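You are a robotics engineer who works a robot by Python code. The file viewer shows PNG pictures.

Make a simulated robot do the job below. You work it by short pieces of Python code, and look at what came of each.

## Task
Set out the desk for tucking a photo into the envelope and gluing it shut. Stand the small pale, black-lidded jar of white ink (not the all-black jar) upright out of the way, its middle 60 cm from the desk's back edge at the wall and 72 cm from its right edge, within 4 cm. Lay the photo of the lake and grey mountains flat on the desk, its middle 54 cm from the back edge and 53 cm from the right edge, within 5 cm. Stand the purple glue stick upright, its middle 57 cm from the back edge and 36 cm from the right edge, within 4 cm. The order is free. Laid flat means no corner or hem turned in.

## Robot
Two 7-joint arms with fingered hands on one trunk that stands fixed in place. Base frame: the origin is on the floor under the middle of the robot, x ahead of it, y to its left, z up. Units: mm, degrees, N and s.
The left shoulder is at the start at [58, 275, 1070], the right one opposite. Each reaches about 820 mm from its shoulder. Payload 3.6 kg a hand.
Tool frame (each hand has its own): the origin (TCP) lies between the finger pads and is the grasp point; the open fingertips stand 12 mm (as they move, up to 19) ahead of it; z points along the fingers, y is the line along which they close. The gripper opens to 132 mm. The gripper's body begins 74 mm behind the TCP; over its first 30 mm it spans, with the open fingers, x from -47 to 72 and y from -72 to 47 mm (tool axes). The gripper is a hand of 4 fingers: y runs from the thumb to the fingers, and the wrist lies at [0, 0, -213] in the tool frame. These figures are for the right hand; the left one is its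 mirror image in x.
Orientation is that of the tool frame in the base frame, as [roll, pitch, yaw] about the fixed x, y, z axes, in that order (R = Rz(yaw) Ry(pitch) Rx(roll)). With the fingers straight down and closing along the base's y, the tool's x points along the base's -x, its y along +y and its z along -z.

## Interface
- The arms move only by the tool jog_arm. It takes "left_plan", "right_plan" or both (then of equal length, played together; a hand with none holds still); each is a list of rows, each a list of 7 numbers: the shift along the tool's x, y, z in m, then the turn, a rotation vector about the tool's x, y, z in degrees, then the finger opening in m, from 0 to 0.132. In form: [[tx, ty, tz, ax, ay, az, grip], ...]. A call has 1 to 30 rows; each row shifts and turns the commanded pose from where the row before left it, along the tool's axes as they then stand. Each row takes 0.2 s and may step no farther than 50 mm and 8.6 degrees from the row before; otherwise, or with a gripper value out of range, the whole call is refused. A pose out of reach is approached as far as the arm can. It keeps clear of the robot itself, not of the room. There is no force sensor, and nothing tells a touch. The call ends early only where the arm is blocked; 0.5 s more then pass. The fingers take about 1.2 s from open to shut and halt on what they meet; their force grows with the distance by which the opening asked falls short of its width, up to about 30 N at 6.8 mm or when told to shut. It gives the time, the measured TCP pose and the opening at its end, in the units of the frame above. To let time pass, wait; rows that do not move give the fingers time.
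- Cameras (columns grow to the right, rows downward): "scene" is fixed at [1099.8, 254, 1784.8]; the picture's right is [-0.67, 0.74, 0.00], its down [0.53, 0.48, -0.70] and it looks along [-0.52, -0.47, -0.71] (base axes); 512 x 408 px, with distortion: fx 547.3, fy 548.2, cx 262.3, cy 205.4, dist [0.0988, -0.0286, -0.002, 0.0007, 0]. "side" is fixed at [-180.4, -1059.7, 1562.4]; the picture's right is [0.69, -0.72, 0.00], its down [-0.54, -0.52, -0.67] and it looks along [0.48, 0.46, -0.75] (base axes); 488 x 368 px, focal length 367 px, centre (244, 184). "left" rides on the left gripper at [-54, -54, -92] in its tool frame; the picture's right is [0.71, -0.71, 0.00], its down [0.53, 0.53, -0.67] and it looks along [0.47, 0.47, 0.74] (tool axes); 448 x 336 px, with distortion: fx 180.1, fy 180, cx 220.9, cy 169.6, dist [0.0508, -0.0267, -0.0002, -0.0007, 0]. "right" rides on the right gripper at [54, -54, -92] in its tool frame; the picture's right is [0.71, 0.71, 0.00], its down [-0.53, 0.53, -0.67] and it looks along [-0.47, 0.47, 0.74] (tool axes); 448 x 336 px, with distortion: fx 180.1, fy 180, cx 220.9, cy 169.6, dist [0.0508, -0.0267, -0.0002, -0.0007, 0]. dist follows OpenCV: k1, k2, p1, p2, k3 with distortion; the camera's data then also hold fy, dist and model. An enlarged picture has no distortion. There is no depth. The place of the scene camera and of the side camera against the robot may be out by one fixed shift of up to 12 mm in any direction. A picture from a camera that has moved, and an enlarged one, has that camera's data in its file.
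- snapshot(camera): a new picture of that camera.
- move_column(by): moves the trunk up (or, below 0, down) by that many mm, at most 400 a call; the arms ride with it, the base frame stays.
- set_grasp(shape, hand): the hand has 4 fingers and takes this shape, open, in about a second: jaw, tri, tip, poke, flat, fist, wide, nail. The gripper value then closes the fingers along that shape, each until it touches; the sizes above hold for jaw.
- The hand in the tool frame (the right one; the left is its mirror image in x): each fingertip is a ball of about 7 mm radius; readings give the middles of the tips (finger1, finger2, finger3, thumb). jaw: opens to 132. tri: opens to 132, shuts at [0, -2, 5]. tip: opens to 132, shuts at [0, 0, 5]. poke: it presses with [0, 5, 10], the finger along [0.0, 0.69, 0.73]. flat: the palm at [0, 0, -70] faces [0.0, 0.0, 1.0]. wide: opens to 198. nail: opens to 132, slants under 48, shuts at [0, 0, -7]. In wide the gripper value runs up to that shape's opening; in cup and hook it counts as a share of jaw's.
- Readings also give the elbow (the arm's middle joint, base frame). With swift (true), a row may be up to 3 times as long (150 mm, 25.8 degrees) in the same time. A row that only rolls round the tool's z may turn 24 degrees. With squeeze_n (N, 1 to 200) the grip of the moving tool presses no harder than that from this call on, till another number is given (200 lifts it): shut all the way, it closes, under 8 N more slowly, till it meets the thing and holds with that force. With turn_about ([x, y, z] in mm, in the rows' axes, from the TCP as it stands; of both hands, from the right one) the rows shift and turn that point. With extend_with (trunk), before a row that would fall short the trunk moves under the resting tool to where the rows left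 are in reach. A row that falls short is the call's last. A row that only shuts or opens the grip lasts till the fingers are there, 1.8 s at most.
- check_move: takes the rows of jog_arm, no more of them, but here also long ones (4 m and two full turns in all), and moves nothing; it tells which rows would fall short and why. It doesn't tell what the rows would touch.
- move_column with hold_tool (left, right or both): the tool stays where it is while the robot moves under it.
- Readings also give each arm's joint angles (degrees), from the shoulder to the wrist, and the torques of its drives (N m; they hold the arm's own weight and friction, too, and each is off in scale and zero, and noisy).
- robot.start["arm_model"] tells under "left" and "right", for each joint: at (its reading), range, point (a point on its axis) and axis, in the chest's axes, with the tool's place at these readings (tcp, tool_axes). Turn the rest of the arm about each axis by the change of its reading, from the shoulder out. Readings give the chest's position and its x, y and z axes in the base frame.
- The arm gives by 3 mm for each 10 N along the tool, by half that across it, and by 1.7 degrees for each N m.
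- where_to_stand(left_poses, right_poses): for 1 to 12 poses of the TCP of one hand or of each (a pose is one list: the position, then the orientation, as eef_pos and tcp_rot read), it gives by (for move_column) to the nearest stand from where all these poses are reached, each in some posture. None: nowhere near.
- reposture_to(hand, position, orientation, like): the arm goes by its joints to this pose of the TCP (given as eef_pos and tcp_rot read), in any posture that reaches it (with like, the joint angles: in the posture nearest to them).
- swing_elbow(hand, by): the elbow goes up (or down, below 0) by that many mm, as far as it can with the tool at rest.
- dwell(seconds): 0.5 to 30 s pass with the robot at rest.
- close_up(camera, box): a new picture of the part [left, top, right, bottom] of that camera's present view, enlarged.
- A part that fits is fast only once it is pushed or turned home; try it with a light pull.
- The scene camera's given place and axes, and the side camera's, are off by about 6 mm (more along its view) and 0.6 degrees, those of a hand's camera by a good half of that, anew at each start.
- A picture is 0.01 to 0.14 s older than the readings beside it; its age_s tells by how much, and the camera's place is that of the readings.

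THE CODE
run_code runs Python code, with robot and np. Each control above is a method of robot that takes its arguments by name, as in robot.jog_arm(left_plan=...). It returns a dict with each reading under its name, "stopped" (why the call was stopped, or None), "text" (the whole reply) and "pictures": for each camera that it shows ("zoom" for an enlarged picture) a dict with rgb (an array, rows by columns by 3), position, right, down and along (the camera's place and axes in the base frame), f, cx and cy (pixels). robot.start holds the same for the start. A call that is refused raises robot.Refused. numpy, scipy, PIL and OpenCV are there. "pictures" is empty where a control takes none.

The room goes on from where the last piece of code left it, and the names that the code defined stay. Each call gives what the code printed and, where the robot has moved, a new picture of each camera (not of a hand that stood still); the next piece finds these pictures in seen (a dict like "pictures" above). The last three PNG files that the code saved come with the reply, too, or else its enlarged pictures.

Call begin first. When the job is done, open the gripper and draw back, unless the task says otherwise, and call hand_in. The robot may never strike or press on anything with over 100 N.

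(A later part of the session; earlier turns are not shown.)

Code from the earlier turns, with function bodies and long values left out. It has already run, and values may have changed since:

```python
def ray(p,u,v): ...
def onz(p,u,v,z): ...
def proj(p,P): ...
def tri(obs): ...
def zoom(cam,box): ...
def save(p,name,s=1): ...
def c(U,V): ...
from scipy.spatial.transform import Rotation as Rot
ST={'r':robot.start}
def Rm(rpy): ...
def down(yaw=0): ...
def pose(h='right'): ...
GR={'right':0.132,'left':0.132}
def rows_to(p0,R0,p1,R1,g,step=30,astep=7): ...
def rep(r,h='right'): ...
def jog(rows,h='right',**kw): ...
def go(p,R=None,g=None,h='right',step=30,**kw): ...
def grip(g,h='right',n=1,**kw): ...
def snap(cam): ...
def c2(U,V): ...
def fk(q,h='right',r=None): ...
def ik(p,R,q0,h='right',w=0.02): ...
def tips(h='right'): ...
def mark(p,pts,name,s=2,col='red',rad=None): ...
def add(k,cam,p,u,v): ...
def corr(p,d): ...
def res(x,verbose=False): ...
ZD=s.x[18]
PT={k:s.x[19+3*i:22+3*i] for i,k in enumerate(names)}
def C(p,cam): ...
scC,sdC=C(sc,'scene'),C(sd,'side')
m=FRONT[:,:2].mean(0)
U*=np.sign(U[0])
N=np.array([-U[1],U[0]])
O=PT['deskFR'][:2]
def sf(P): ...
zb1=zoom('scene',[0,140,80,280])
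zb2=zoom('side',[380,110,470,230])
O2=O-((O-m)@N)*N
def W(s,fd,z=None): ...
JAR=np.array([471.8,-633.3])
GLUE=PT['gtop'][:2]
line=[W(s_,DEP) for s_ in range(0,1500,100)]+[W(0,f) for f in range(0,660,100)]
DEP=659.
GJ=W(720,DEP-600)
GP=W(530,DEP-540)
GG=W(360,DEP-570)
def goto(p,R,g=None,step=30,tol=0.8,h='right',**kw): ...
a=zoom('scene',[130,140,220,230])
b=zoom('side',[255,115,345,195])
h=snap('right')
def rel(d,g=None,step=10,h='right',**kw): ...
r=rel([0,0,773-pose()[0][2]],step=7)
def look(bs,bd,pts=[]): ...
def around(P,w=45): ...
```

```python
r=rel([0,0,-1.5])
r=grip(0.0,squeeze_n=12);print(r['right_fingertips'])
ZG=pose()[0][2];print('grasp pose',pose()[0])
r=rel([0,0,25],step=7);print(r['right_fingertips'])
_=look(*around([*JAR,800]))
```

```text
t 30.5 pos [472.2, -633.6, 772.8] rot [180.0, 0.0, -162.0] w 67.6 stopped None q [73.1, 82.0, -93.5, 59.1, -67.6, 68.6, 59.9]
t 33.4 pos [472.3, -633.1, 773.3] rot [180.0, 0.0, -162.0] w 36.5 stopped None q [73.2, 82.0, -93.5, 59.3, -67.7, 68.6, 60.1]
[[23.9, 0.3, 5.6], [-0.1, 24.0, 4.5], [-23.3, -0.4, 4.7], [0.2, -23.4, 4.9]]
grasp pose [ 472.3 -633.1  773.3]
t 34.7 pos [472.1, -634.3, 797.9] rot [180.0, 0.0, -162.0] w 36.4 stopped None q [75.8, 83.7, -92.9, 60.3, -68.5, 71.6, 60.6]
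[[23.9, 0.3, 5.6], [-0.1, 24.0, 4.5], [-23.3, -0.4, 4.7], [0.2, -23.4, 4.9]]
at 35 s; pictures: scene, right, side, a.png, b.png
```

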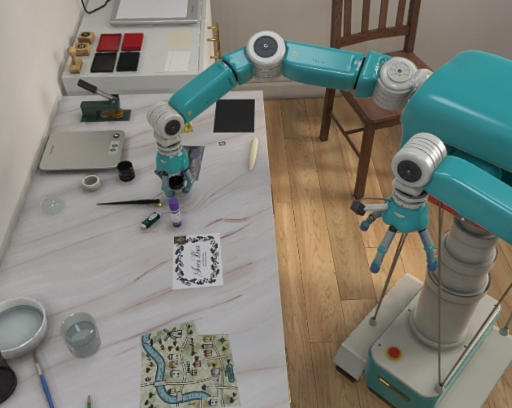

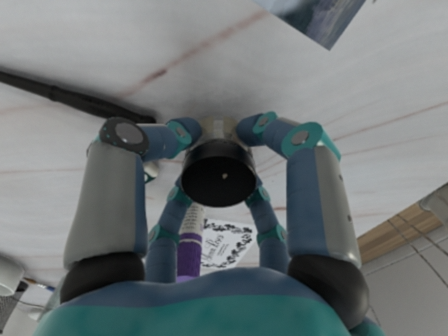

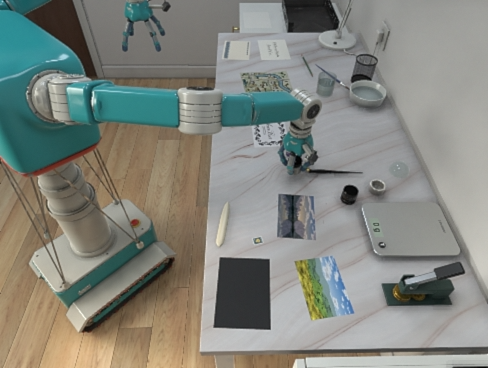

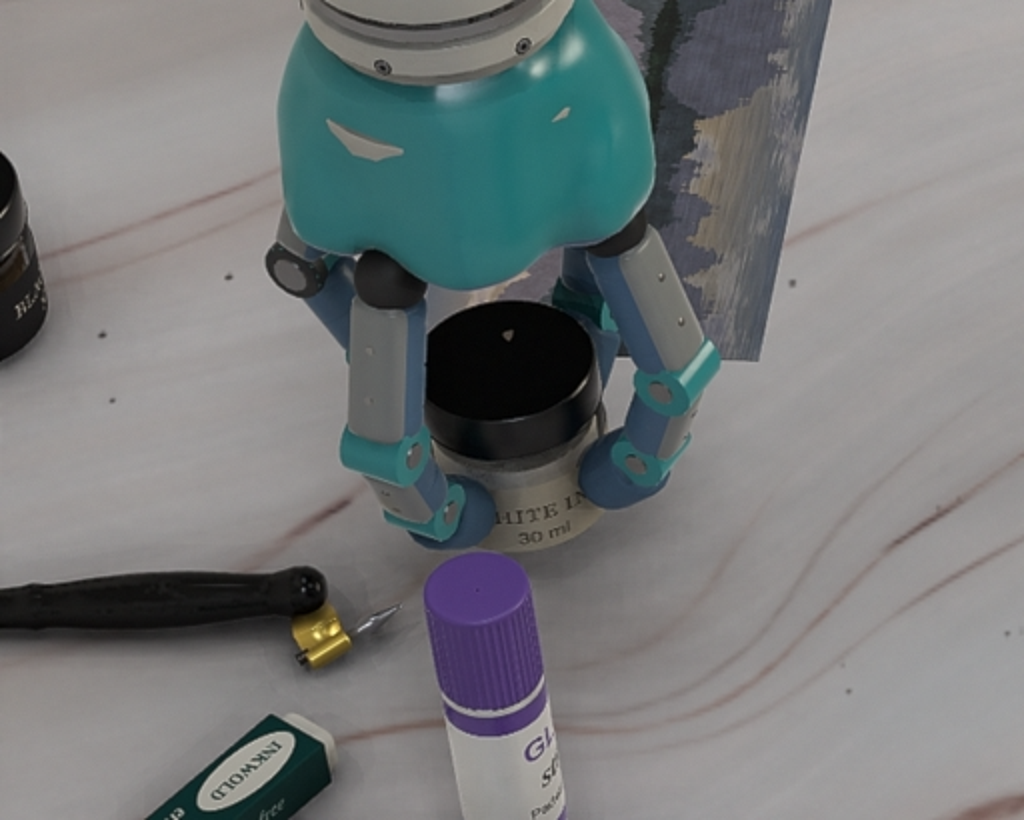

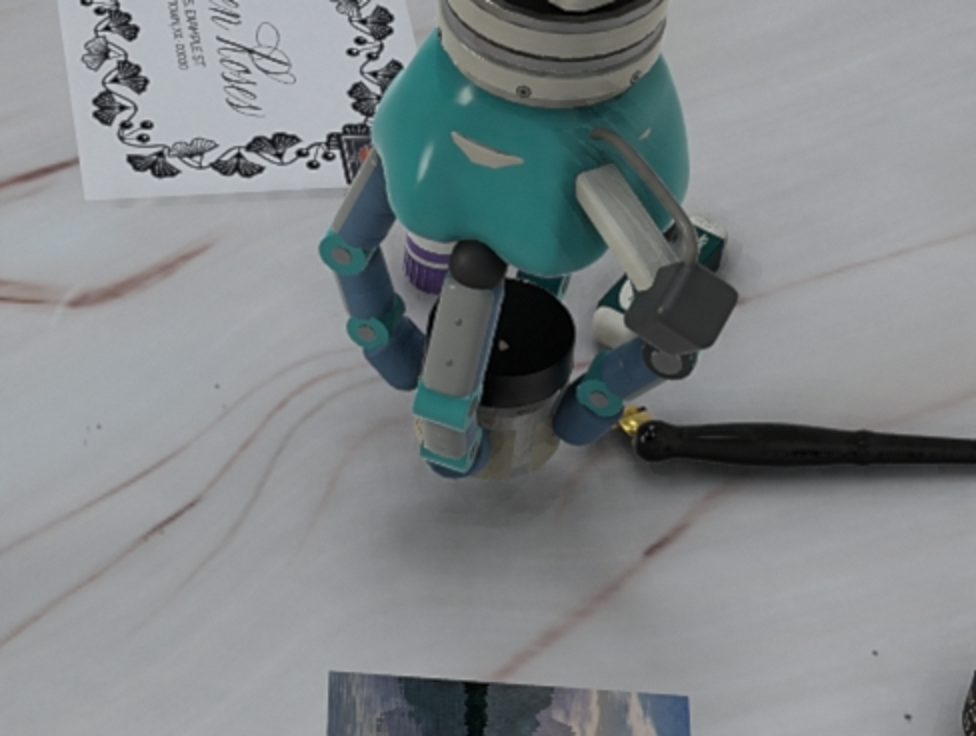

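```python
r=rel([0,0,890-pose()[0][2]],step=20)
p0,R0=pose();print(robot.check_move(right_plan=rows_to(p0,R0,np.array([*GJ[:2],890]),down(18),0))['text'])
r=go([*GJ[:2],890],down(18),step=25)
r=goto(np.array([*GJ[:2],795]),down(18),step=15);print(r['right_fingertips'],r['right_joint torques'])
_=look(*around([*GJ[:2],790]),[GJ])
```

```text
t 36.2 pos [471.9, -633.8, 889.7] rot [180.0, 0.0, -162.0] w 36.4 stopped None q [89.2, 88.1, -95.4, 61.0, -69.4, 83.1, 60.8]
every row is in reach
right fingertips at the last pose, as now bent (base frame): [[467.0, -354.0, 885.0], [483.0, -323.0, 885.0], [513.0, -339.0, 885.0], [498.0, -369.0, 885.0]]
t 39.0 pos [490.1, -346.9, 890.7] rot [-179.9, -0.1, -162.1] w 36.5 stopped None q [97.9, 75.5, -91.4, 97.9, -75.0, 80.2, 112.1]
t 40.9 pos [489.2, -346.1, 795.6] rot [180.0, -0.2, -162.0] w 36.5 stopped None q [88.8, 71.4, -95.3, 97.6, -81.7, 69.0, 113.9]
[[22.6, 0.1, 5.2], [-0.1, 24.0, 4.5], [-23.3, -0.4, 4.7], [-0.1, -23.8, 4.4]] [14.14, 4.27, 6.33, -1.18, 0.21, 0.08, -0.03]
at 41 s; pictures: scene, right, side, a.png, b.png
```

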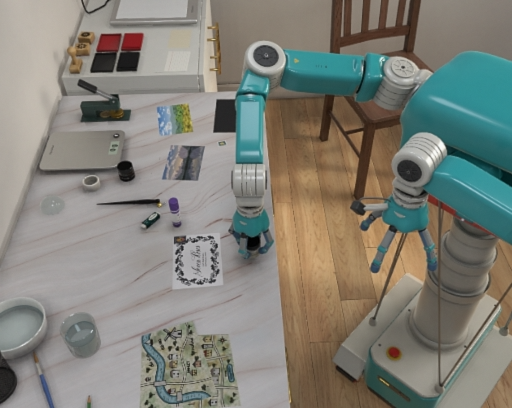

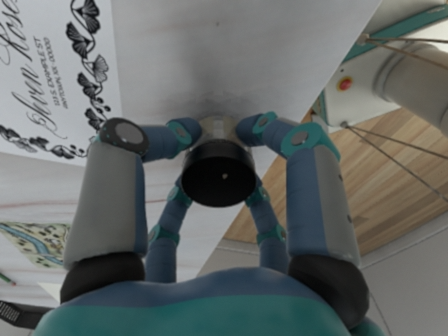

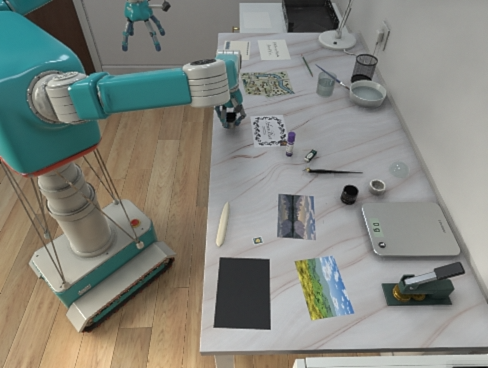

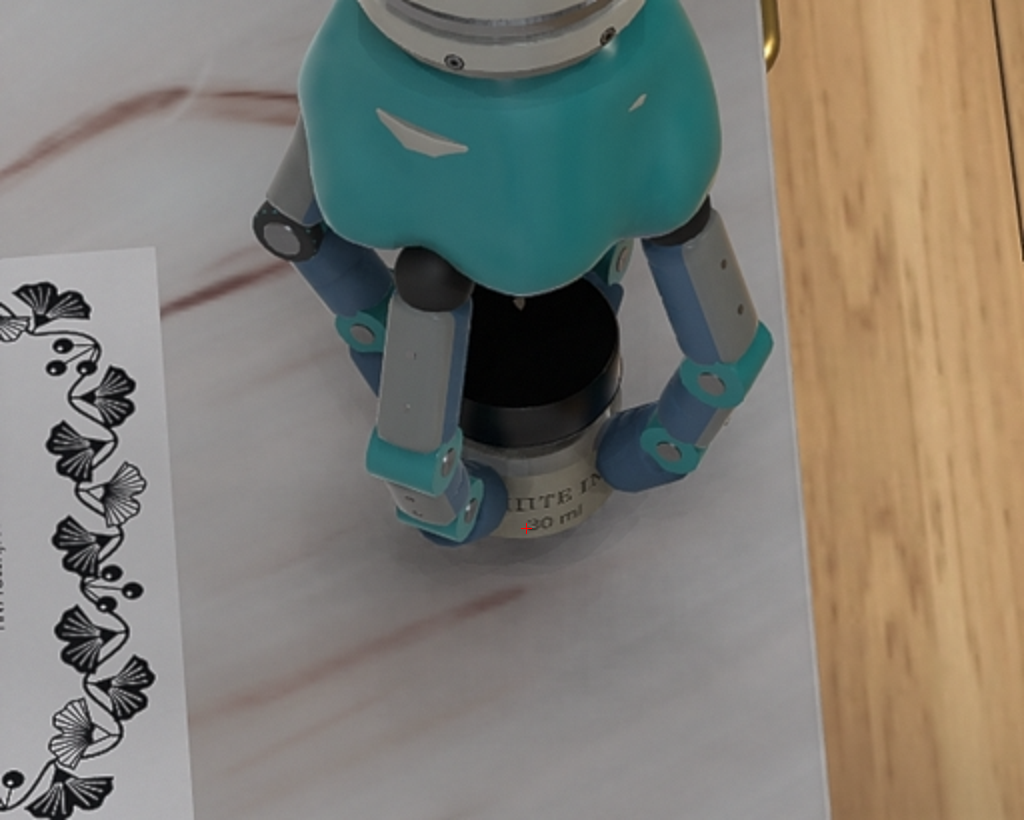

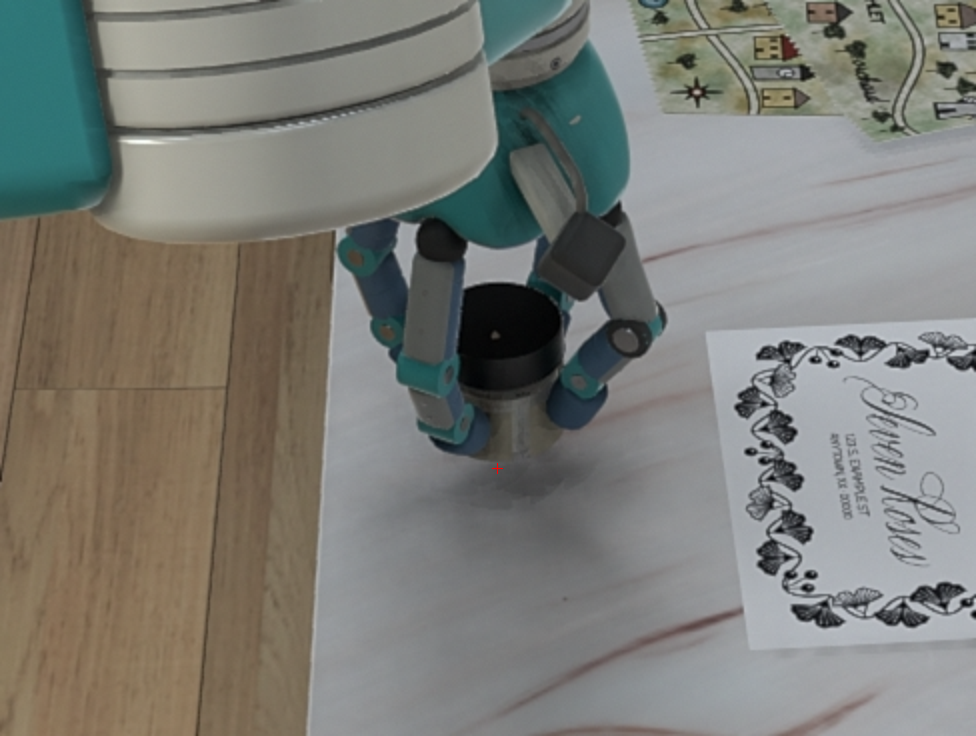

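```python
r=rel([0,0,778-pose()[0][2]],step=5);print(r['right_joint torques'])
for i in range(3):
    r=rel([0,0,-2]);print(r['right_joint torques'],r['right_fingertips'])
```

```text
t 42.1 pos [489.7, -346.1, 777.6] rot [180.0, -0.2, -162.0] w 36.5 stopped None q [87.0, 70.3, -95.7, 96.9, -83.0, 67.2, 114.1]
[13.53, 3.89, 6.03, -1.27, 0.32, 0.13, -0.09]
t 42.8 pos [490.4, -346.1, 776.0] rot [180.0, -0.2, -162.0] w 36.5 stopped None q [86.8, 70.2, -95.8, 96.7, -83.1, 67.0, 114.1]
[13.57, 3.87, 6.2, -1.65, 0.29, 0.12, -0.03] [[22.6, 0.1, 5.2], [-0.1, 24.0, 4.5], [-23.3, -0.4, 4.7], [-0.1, -23.8, 4.4]]
t 43.3 pos [488.1, -346.2, 773.7] rot [180.0, -0.2, -162.0] w 36.5 stopped None q [86.6, 70.1, -95.8, 96.8, -83.3, 66.7, 114.2]
[13.81, 3.82, 5.75, -1.48, 0.21, 0.05, -0.04] [[22.6, 0.1, 5.2], [-0.1, 24.0, 4.5], [-23.3, -0.4, 4.7], [-0.1, -23.8, 4.4]]
t 43.8 pos [489.7, -345.5, 772.5] rot [-179.9, 0.0, -162.1] w 36.3 stopped None q [86.5, 70.0, -95.8, 96.5, -83.3, 66.7, 114.2]
[12.77, 3.13, 5.12, -0.66, 0.26, -0.11, 0.01] [[22.6, 0.1, 5.2], [-0.1, 24.0, 4.5], [-23.3, -0.4, 4.7], [-0.1, -23.8, 4.4]]
at 44 s; pictures: scene, right, side
```

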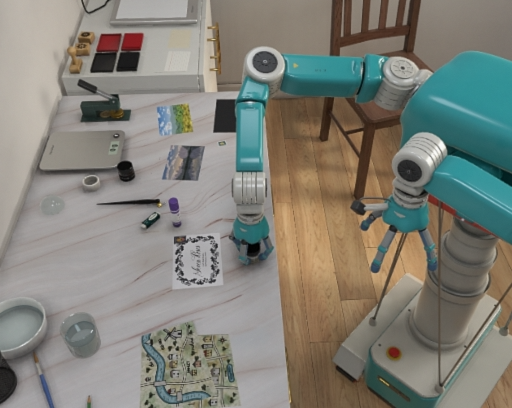

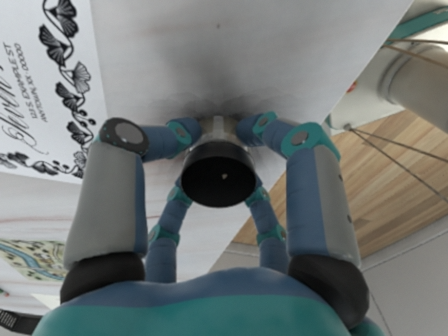

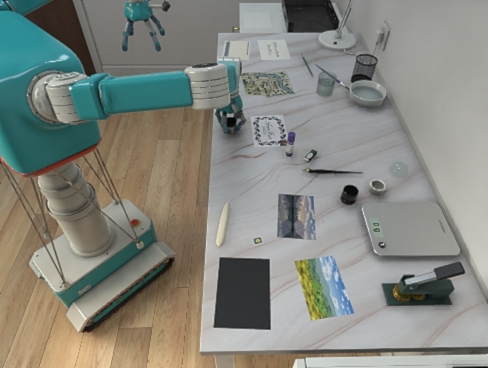

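```python
r=jog([[0,0,0,0,0,0,0.045],[0,0,0,0,0,0,0.070]])
r=rel([0,0,40],step=10)
r=rel([0,0,70],step=25)
_=look(*around([*GJ[:2],790]),[GJ,[*GJ[:2],793.7]])
PH=np.mean([PT[k] for k in('p1','p2','p3','p4')],0);print(PH,sf(PH))
```

```text
t 46.2 pos [488.9, -344.8, 769.8] rot [180.0, -0.1, -162.0] w 69.9 stopped None q [86.3, 69.9, -95.9, 96.7, -83.6, 66.4, 114.3]
t 47.4 pos [489.5, -346.0, 809.7] rot [180.0, -0.1, -162.0] w 69.9 stopped None q [90.0, 72.1, -94.9, 98.0, -80.8, 70.3, 113.7]
t 48.4 pos [488.9, -346.4, 879.4] rot [180.0, -0.1, -162.2] w 69.9 stopped None q [95.9, 75.1, -91.3, 98.3, -76.1, 78.7, 112.4]
[ 360.9 -735.4  751. ] [354.3 244.3]
at 48 s; pictures: scene, right, side, a.png, b.png
```

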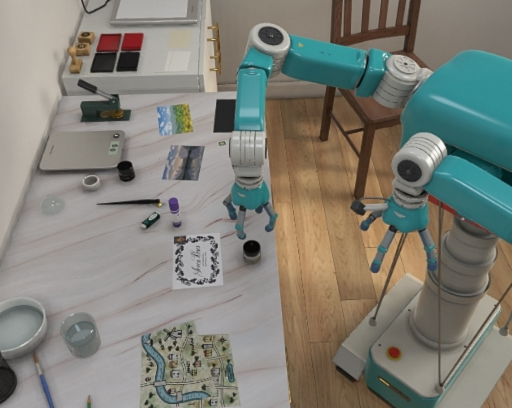

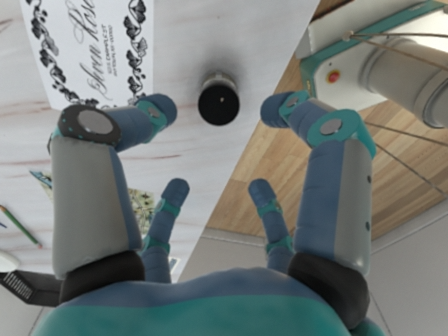

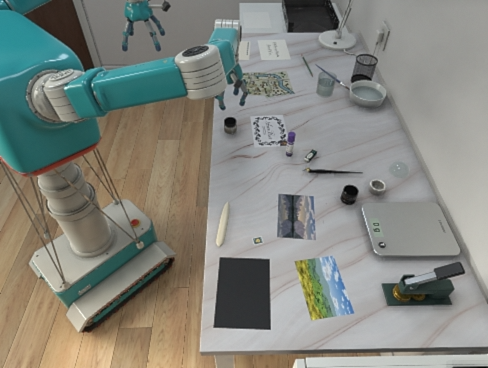

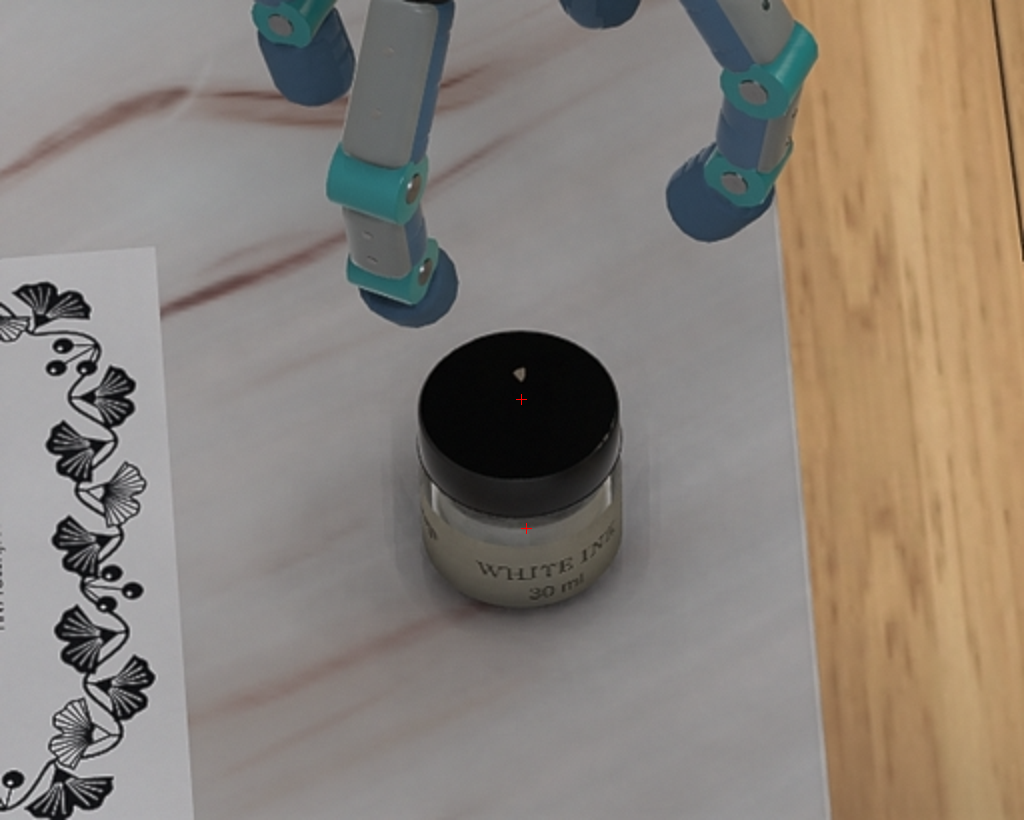

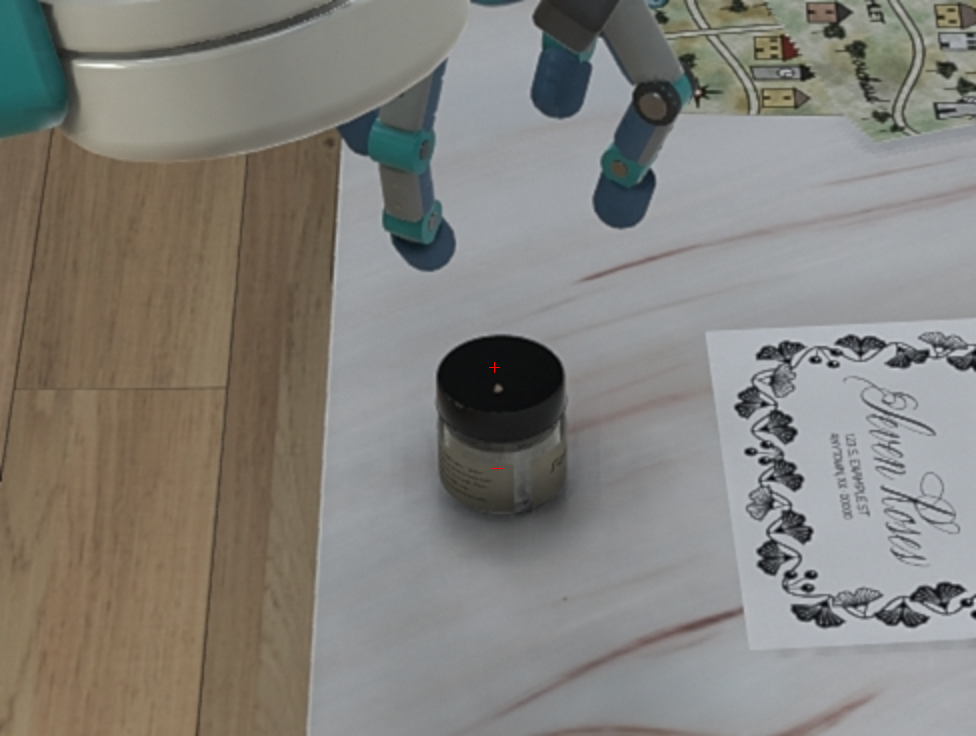

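```python
r=go([400,-520,890],down(5),g=0.080)
r=go([*PH[:2],870],down(-5))
r=goto(np.array([*PH[:2],775]),down(-5),step=15);print(r['right_fingertips'],r['right_joint torques'])
_=look(*around([*PH[:2],770],55),[[*t[:2],ZD] for t in tips()])
```

```text
t 50.2 pos [400.7, -519.7, 890.2] rot [179.7, 0.1, -174.8] w 79.1 stopped None q [89.2, 102.6, -91.0, 102.3, -74.8, 78.9, 100.5]
t 52.2 pos [361.5, -736.2, 869.5] rot [-179.9, 0.1, 175.0] w 79.1 stopped None q [80.4, 100.8, -99.5, 59.7, -63.1, 77.0, 65.9]
t 54.1 pos [360.7, -734.9, 774.4] rot [-179.9, 0.1, 175.0] w 79.1 stopped None q [68.0, 94.8, -101.5, 58.5, -55.8, 63.4, 63.7]
[[45.6, -0.3, 5.5], [0.0, 46.4, 5.2], [-47.1, 0.2, 5.1], [-0.3, -46.2, 4.9]] [8.8, 8.04, 3.89, -3.4, 0.15, 0.11, -0.01]
at 54 s; pictures: scene, right, side, a.png, b.png
```

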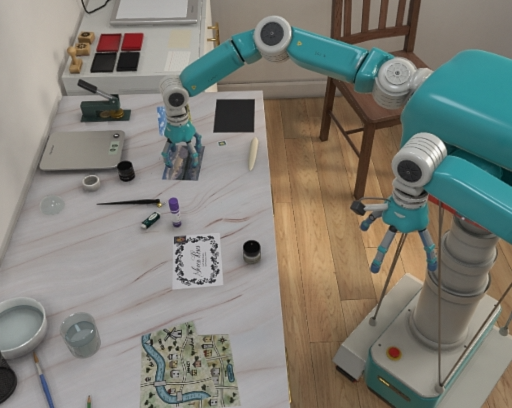

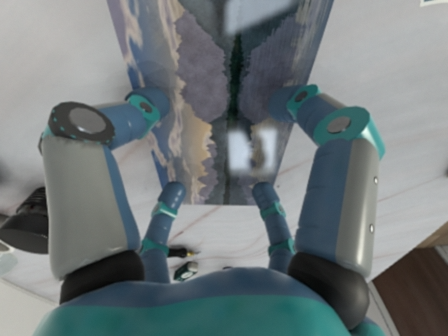

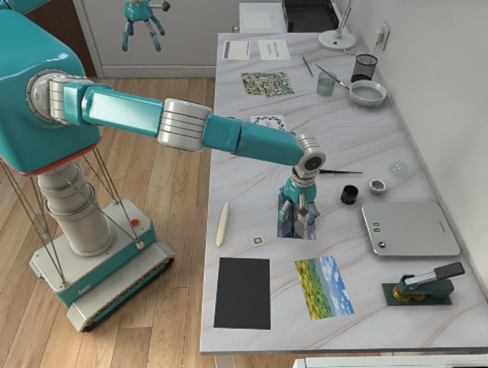

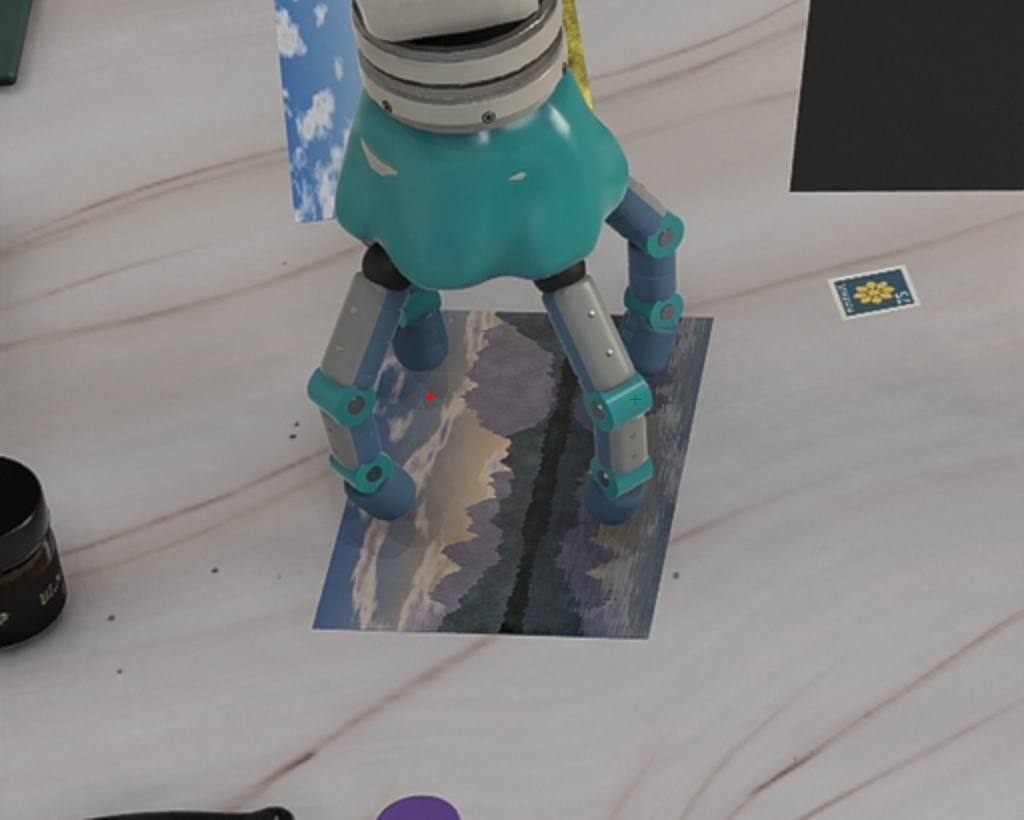

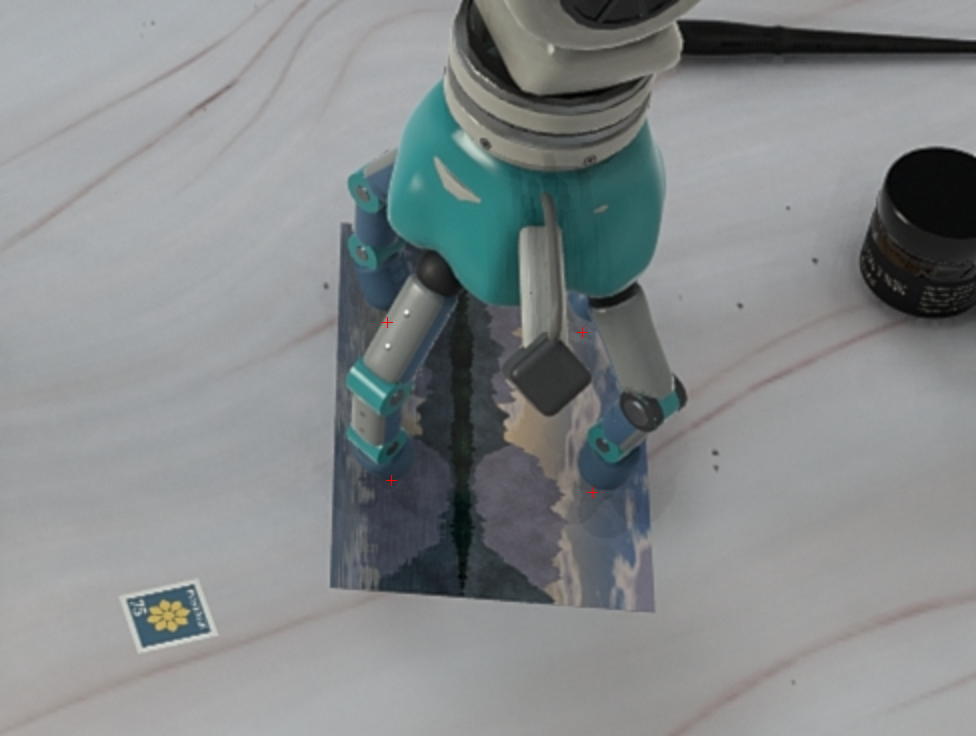

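```python
def Jv(q):
    P0=fk(q)[0];J=[]
    for i in range(7):
        d=np.array(q,float);d[i]+=0.1;J.append((fk(d)[0]-P0)/np.radians(0.1)/1000)
    return np.array(J)
def fz(r,t0):
    j=Jv(r['right_joint angles'])[:,2];dt=np.array(r['right_joint torques'])-t0
    return -float(j@dt/(j@j))
def dz(d,g=None): 
    r=robot.jog_arm(right_plan=[[0,0,d/1000,0,0,0,GR['right'] if g is None else g]]);ST['r']=r;return r
ts=[]
for i in range(3):
    r=dz(2);ts.append(r['right_joint torques']);print(r['right_eef_pos'],r['right_joint torques'])
T0=np.mean(ts,0)
for i in range(7):
    r=dz(1.2);f=fz(r,T0);print(r['right_eef_pos'],r['right_tcp_rot'],round(f,1),r['right_joint torques'],r['right_fingertips'],r['right_gripper_width'])
    if f>3: break
```

```text
[360.2, -736.3, 773.3] [7.71, 7.79, 3.72, -3.09, 0.27, -0.05, -0.01]
[359.9, -734.4, 771.1] [7.9, 8.78, 3.76, -3.31, 0.31, 0.02, -0.1]
[360.4, -735.1, 768.7] [7.83, 8.18, 3.79, -3.48, 0.3, 0.0, -0.08]
[360.9, -734.5, 768.0] [-179.9, 0.1, 175.0] 1.2 [7.5, 7.92, 3.65, -2.91, 0.12, -0.08, -0.01] [[45.6, -0.3, 5.5], [0.0, 46.4, 5.2], [-47.1, 0.2, 5.1], [-0.3, -46.2, 4.9]] 79.1
[360.8, -734.5, 767.8] [-179.9, 0.1, 175.0] 0.1 [8.1, 7.92, 3.62, -3.38, 0.21, 0.02, -0.04] [[45.6, -0.3, 5.5], [0.0, 46.4, 5.2], [-47.1, 0.2, 5.1], [-0.3, -46.2, 4.9]] 79.1
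[360.9, -736.2, 765.6] [-179.9, 0.1, 175.0] -0.0 [7.69, 8.26, 3.97, -3.28, 0.27, -0.04, -0.1] [[45.6, -0.3, 5.5], [0.0, 46.4, 5.2], [-47.1, 0.2, 5.1], [-0.3, -46.2, 4.9]] 79.1
[360.3, -735.4, 764.2] [-179.9, 0.1, 175.0] 0.9 [7.61, 8.12, 3.42, -3.03, 0.17, 0.02, 0.04] [[45.6, -0.3, 5.5], [0.0, 46.4, 5.2], [-47.1, 0.2, 5.1], [-0.3, -46.2, 4.9]] 79.1
[361.0, -733.5, 762.5] [-179.9, 0.1, 175.0] -1.0 [8.47, 8.85, 3.25, -3.0, 0.16, -0.04, 0.01] [[46.9, -0.1, 5.0], [0.0, 46.4, 5.2], [-47.1, 0.2, 5.1], [-0.3, -46.2, 4.9]] 79.1
[359.9, -735.0, 763.1] [-179.8, 0.1, 175.0] 1.3 [7.46, 7.52, 3.56, -3.55, 0.29, 0.1, -0.11] [[46.9, -0.1, 5.0], [0.0, 46.4, 5.2], [-47.1, 0.2, 5.1], [-0.3, -46.2, 4.9]] 79.1
[360.2, -734.9, 763.0] [-179.9, 0.0, 175.0] 3.2 [6.81, 7.1, 3.28, -3.16, 0.38, -0.1, -0.09] [[46.9, -0.1, 5.0], [0.0, 46.4, 5.2], [-47.1, 0.2, 5.1], [-0.3, -46.2, 4.9]] 79.1
at 59 s; pictures: scene, right, side
```

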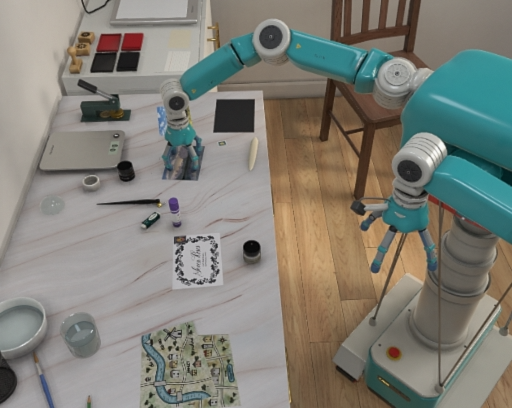

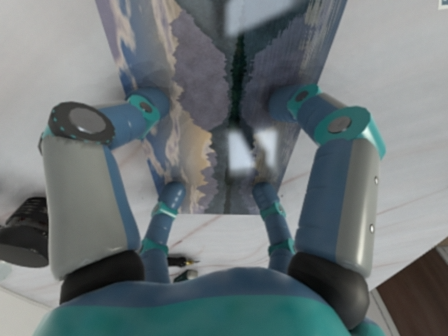

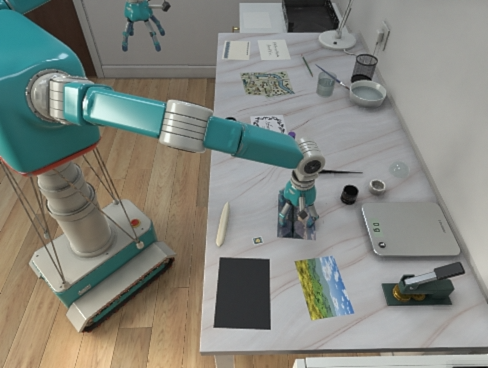

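```python
dz(0.5)
def slide(d,dyaw=0,step=5):
    p,R=pose();yaw=ST['r']['right_tcp_rot'][2]-180
    return jog(rows_to(np.zeros(3),down(yaw),np.array([d[0],d[1],0.]),down(yaw+dyaw),GR['right'],step))
dv=(GP-PH)[:2];L=np.linalg.norm(dv);dv/=L;print(dv,L)
r=slide(dv*30,0.8);print(r['right_joint torques'],r['right_fingertips'])
_=look(*around([*pose()[0][:2],770],55),[PT[k]+[*(dv*30),0] for k in('p1','p2','p3','p4')])
```

```text
[0.2 1. ] 215.80411266316753
t 60.7 pos [365.5, -705.9, 763.1] rot [-179.9, 0.1, 175.5] w 79.3 stopped None q [68.8, 95.9, -101.6, 66.6, -59.6, 60.3, 70.2]
[7.14, 6.86, 3.55, -1.95, 0.37, 0.06, -0.05] [[46.9, -0.1, 5.0], [0.0, 46.6, 4.4], [-47.8, 0.0, 5.1], [-0.3, -46.2, 4.9]]
at 61 s; pictures: scene, right, side, a.png, b.png
```

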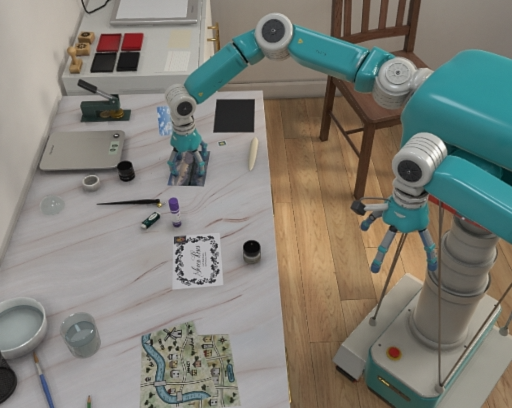

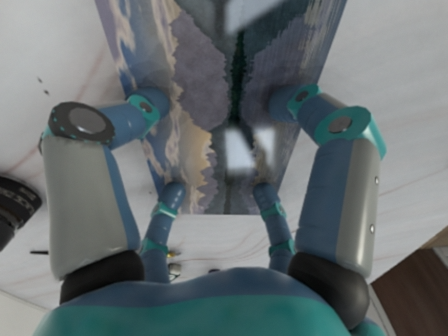

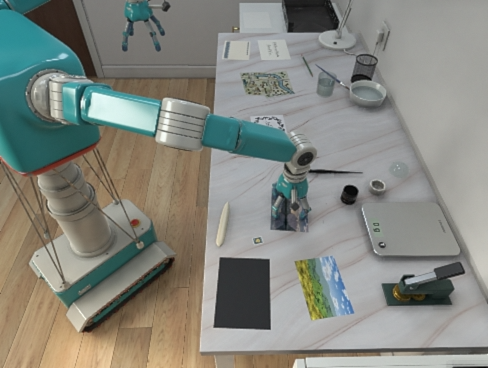

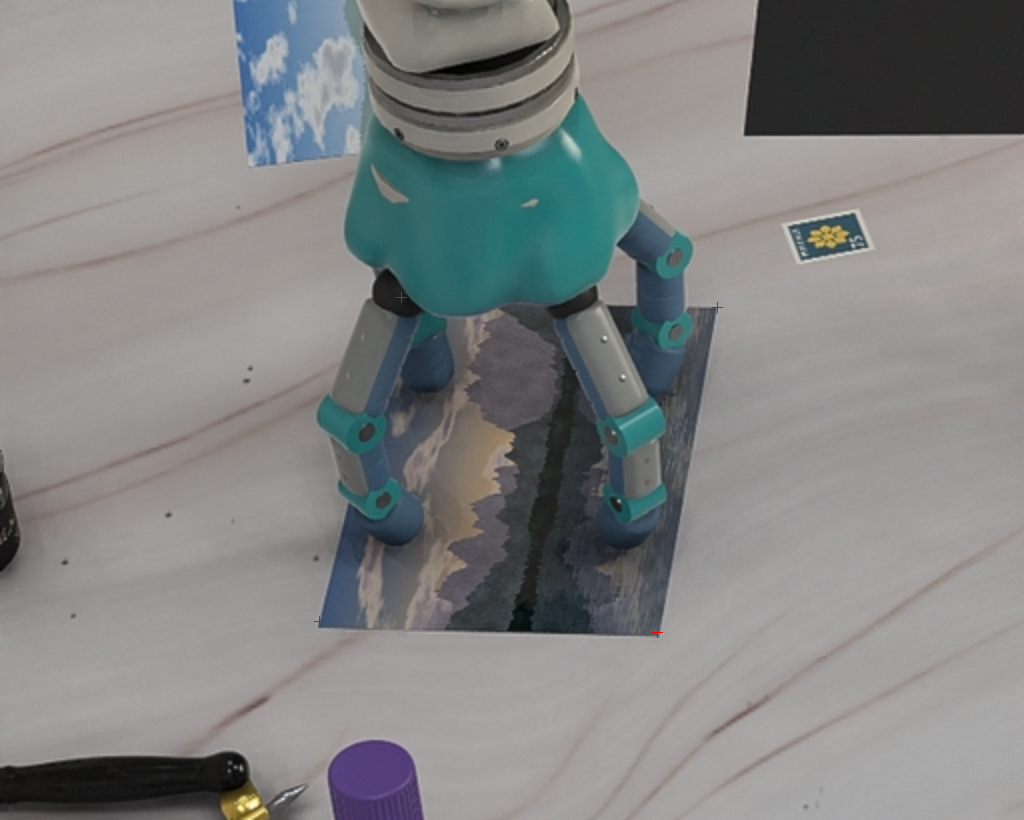

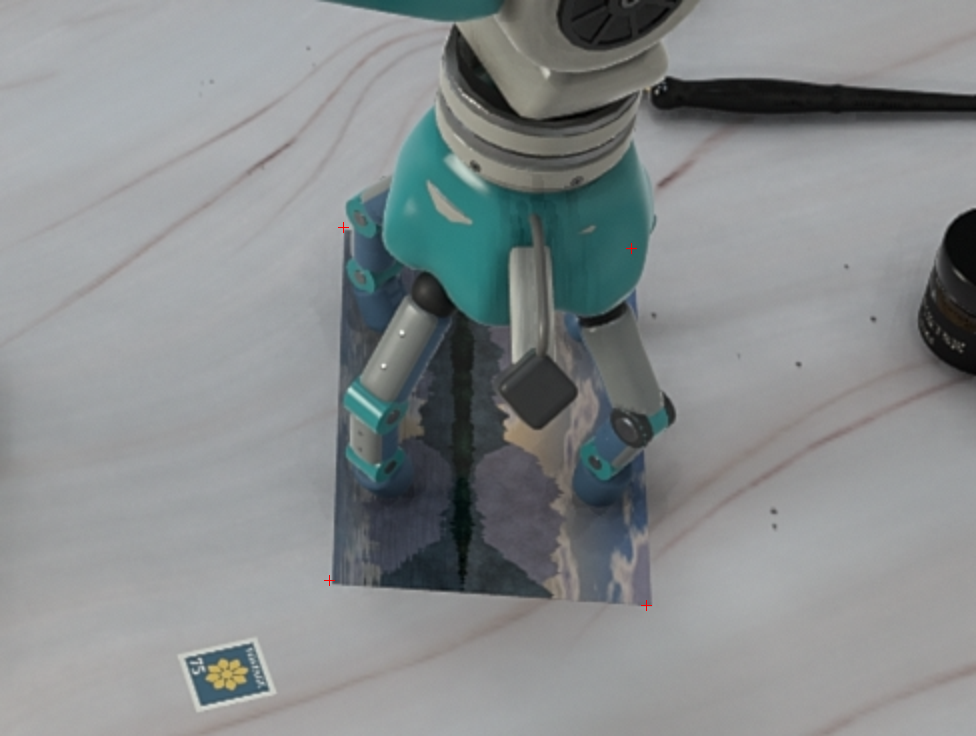

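```python
r=slide(dv*90,2.5,6);print(r['right_joint torques'],r['right_fingertips'])
save(snap('right'),'c.png',1.5)
if abs(r['right_eef_pos'][2]-763)<1.6 and not r['stopped']:
    r=slide(GP[:2]-pose()[0][:2],2.5,6);print(r['right_joint torques'],r['right_fingertips'])
_=look(*around([*pose()[0][:2],770],60),[W(530+a,119+b) for a in(-75,75) for b in(-50.5,50.5)])
```

```text
t 64.1 pos [381.7, -615.2, 763.8] rot [179.9, 0.3, 178.3] w 79.9 stopped None q [76.0, 98.3, -103.7, 86.9, -71.1, 57.2, 88.6]
[6.39, 3.47, 3.83, -1.72, 0.41, -0.04, -0.1] [[46.9, -0.1, 5.0], [0.0, 46.6, 4.4], [-47.8, 0.0, 5.1], [-0.3, -46.2, 4.9]]
t 67.7 pos [396.0, -524.7, 763.0] rot [179.9, 0.1, -179.1] w 79.8 stopped None q [78.8, 95.5, -101.3, 100.8, -80.3, 58.2, 106.2]
[7.0, 3.04, 3.74, -0.92, 0.35, 0.15, -0.04] [[45.9, 0.1, 5.3], [0.0, 46.6, 4.4], [-47.8, 0.0, 5.1], [-0.3, -46.2, 4.9]]
at 68 s; pictures: scene, right, side, c.png, a.png, b.png
```

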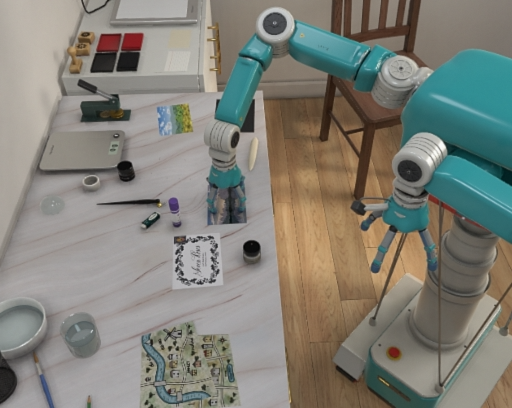

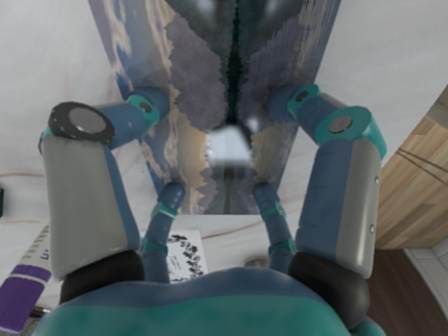

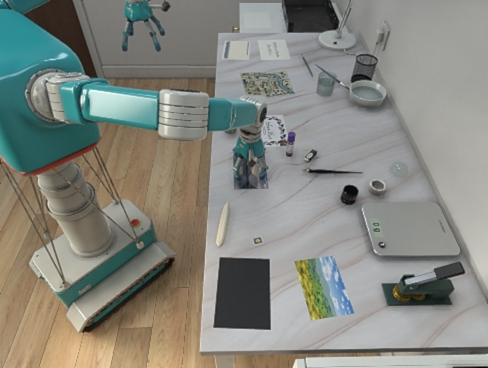

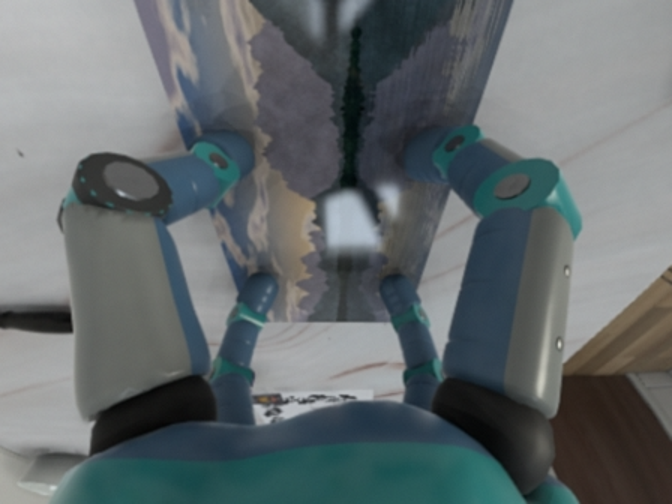

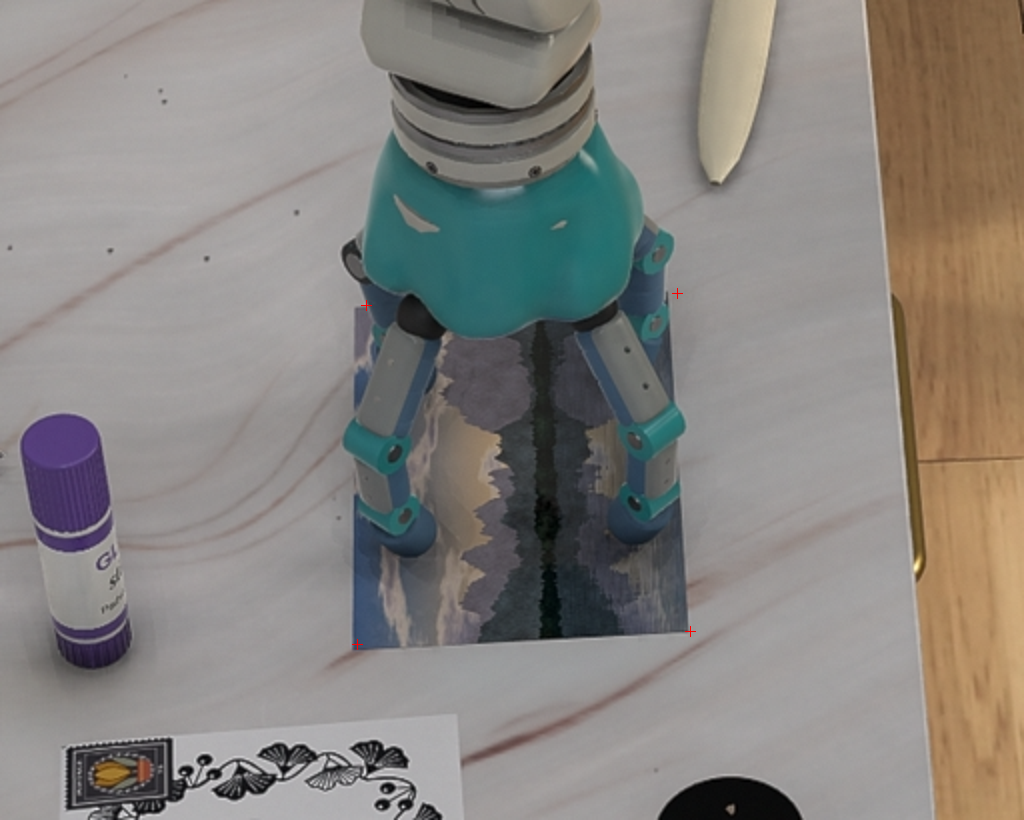

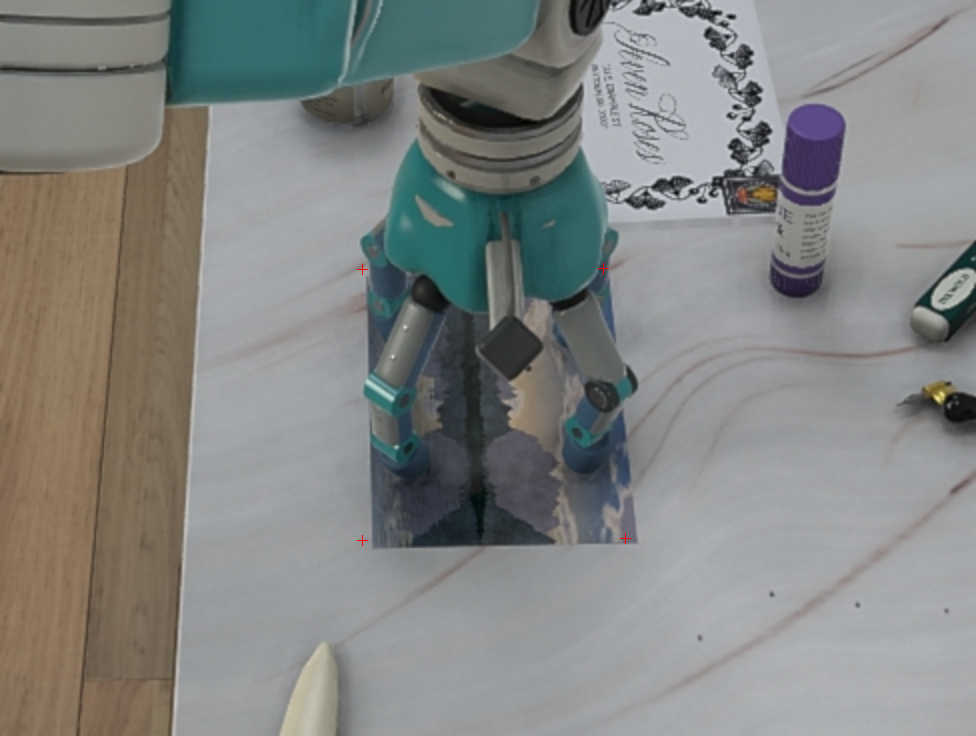

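```python
r=rel([0,0,15],step=4)
r=rel([0,0,110],step=25)
r=go([*GLUE,888],down(0),g=0.056)
r=goto(np.array([*GLUE,865]),down(0),step=12)
h=snap('right');mark(C(h,'right'),[[*GLUE,836]],'c.png',2.5)
_=look(*around([*GLUE,830],45),[[*GLUE,836]]+tips())
```

```text
t 69.0 pos [395.8, -522.9, 775.3] rot [180.0, -0.1, -179.0] w 79.8 stopped None q [79.9, 96.5, -100.5, 101.6, -80.2, 60.3, 106.4]
t 70.5 pos [396.2, -523.8, 885.1] rot [180.0, -0.1, -179.0] w 79.8 stopped None q [88.5, 103.2, -91.7, 103.0, -75.4, 77.8, 104.7]
t 71.9 pos [536.7, -566.7, 887.7] rot [179.9, -0.2, -179.9] w 53.7 stopped None q [90.9, 75.2, -95.3, 54.0, -69.4, 83.5, 85.1]
t 72.8 pos [539.2, -565.3, 865.3] rot [-180.0, -0.1, -179.9] w 54.1 stopped None q [88.5, 74.4, -95.3, 54.3, -69.4, 80.8, 85.4]
at 73 s; pictures: scene, right, side, c.png, a.png, b.png
```

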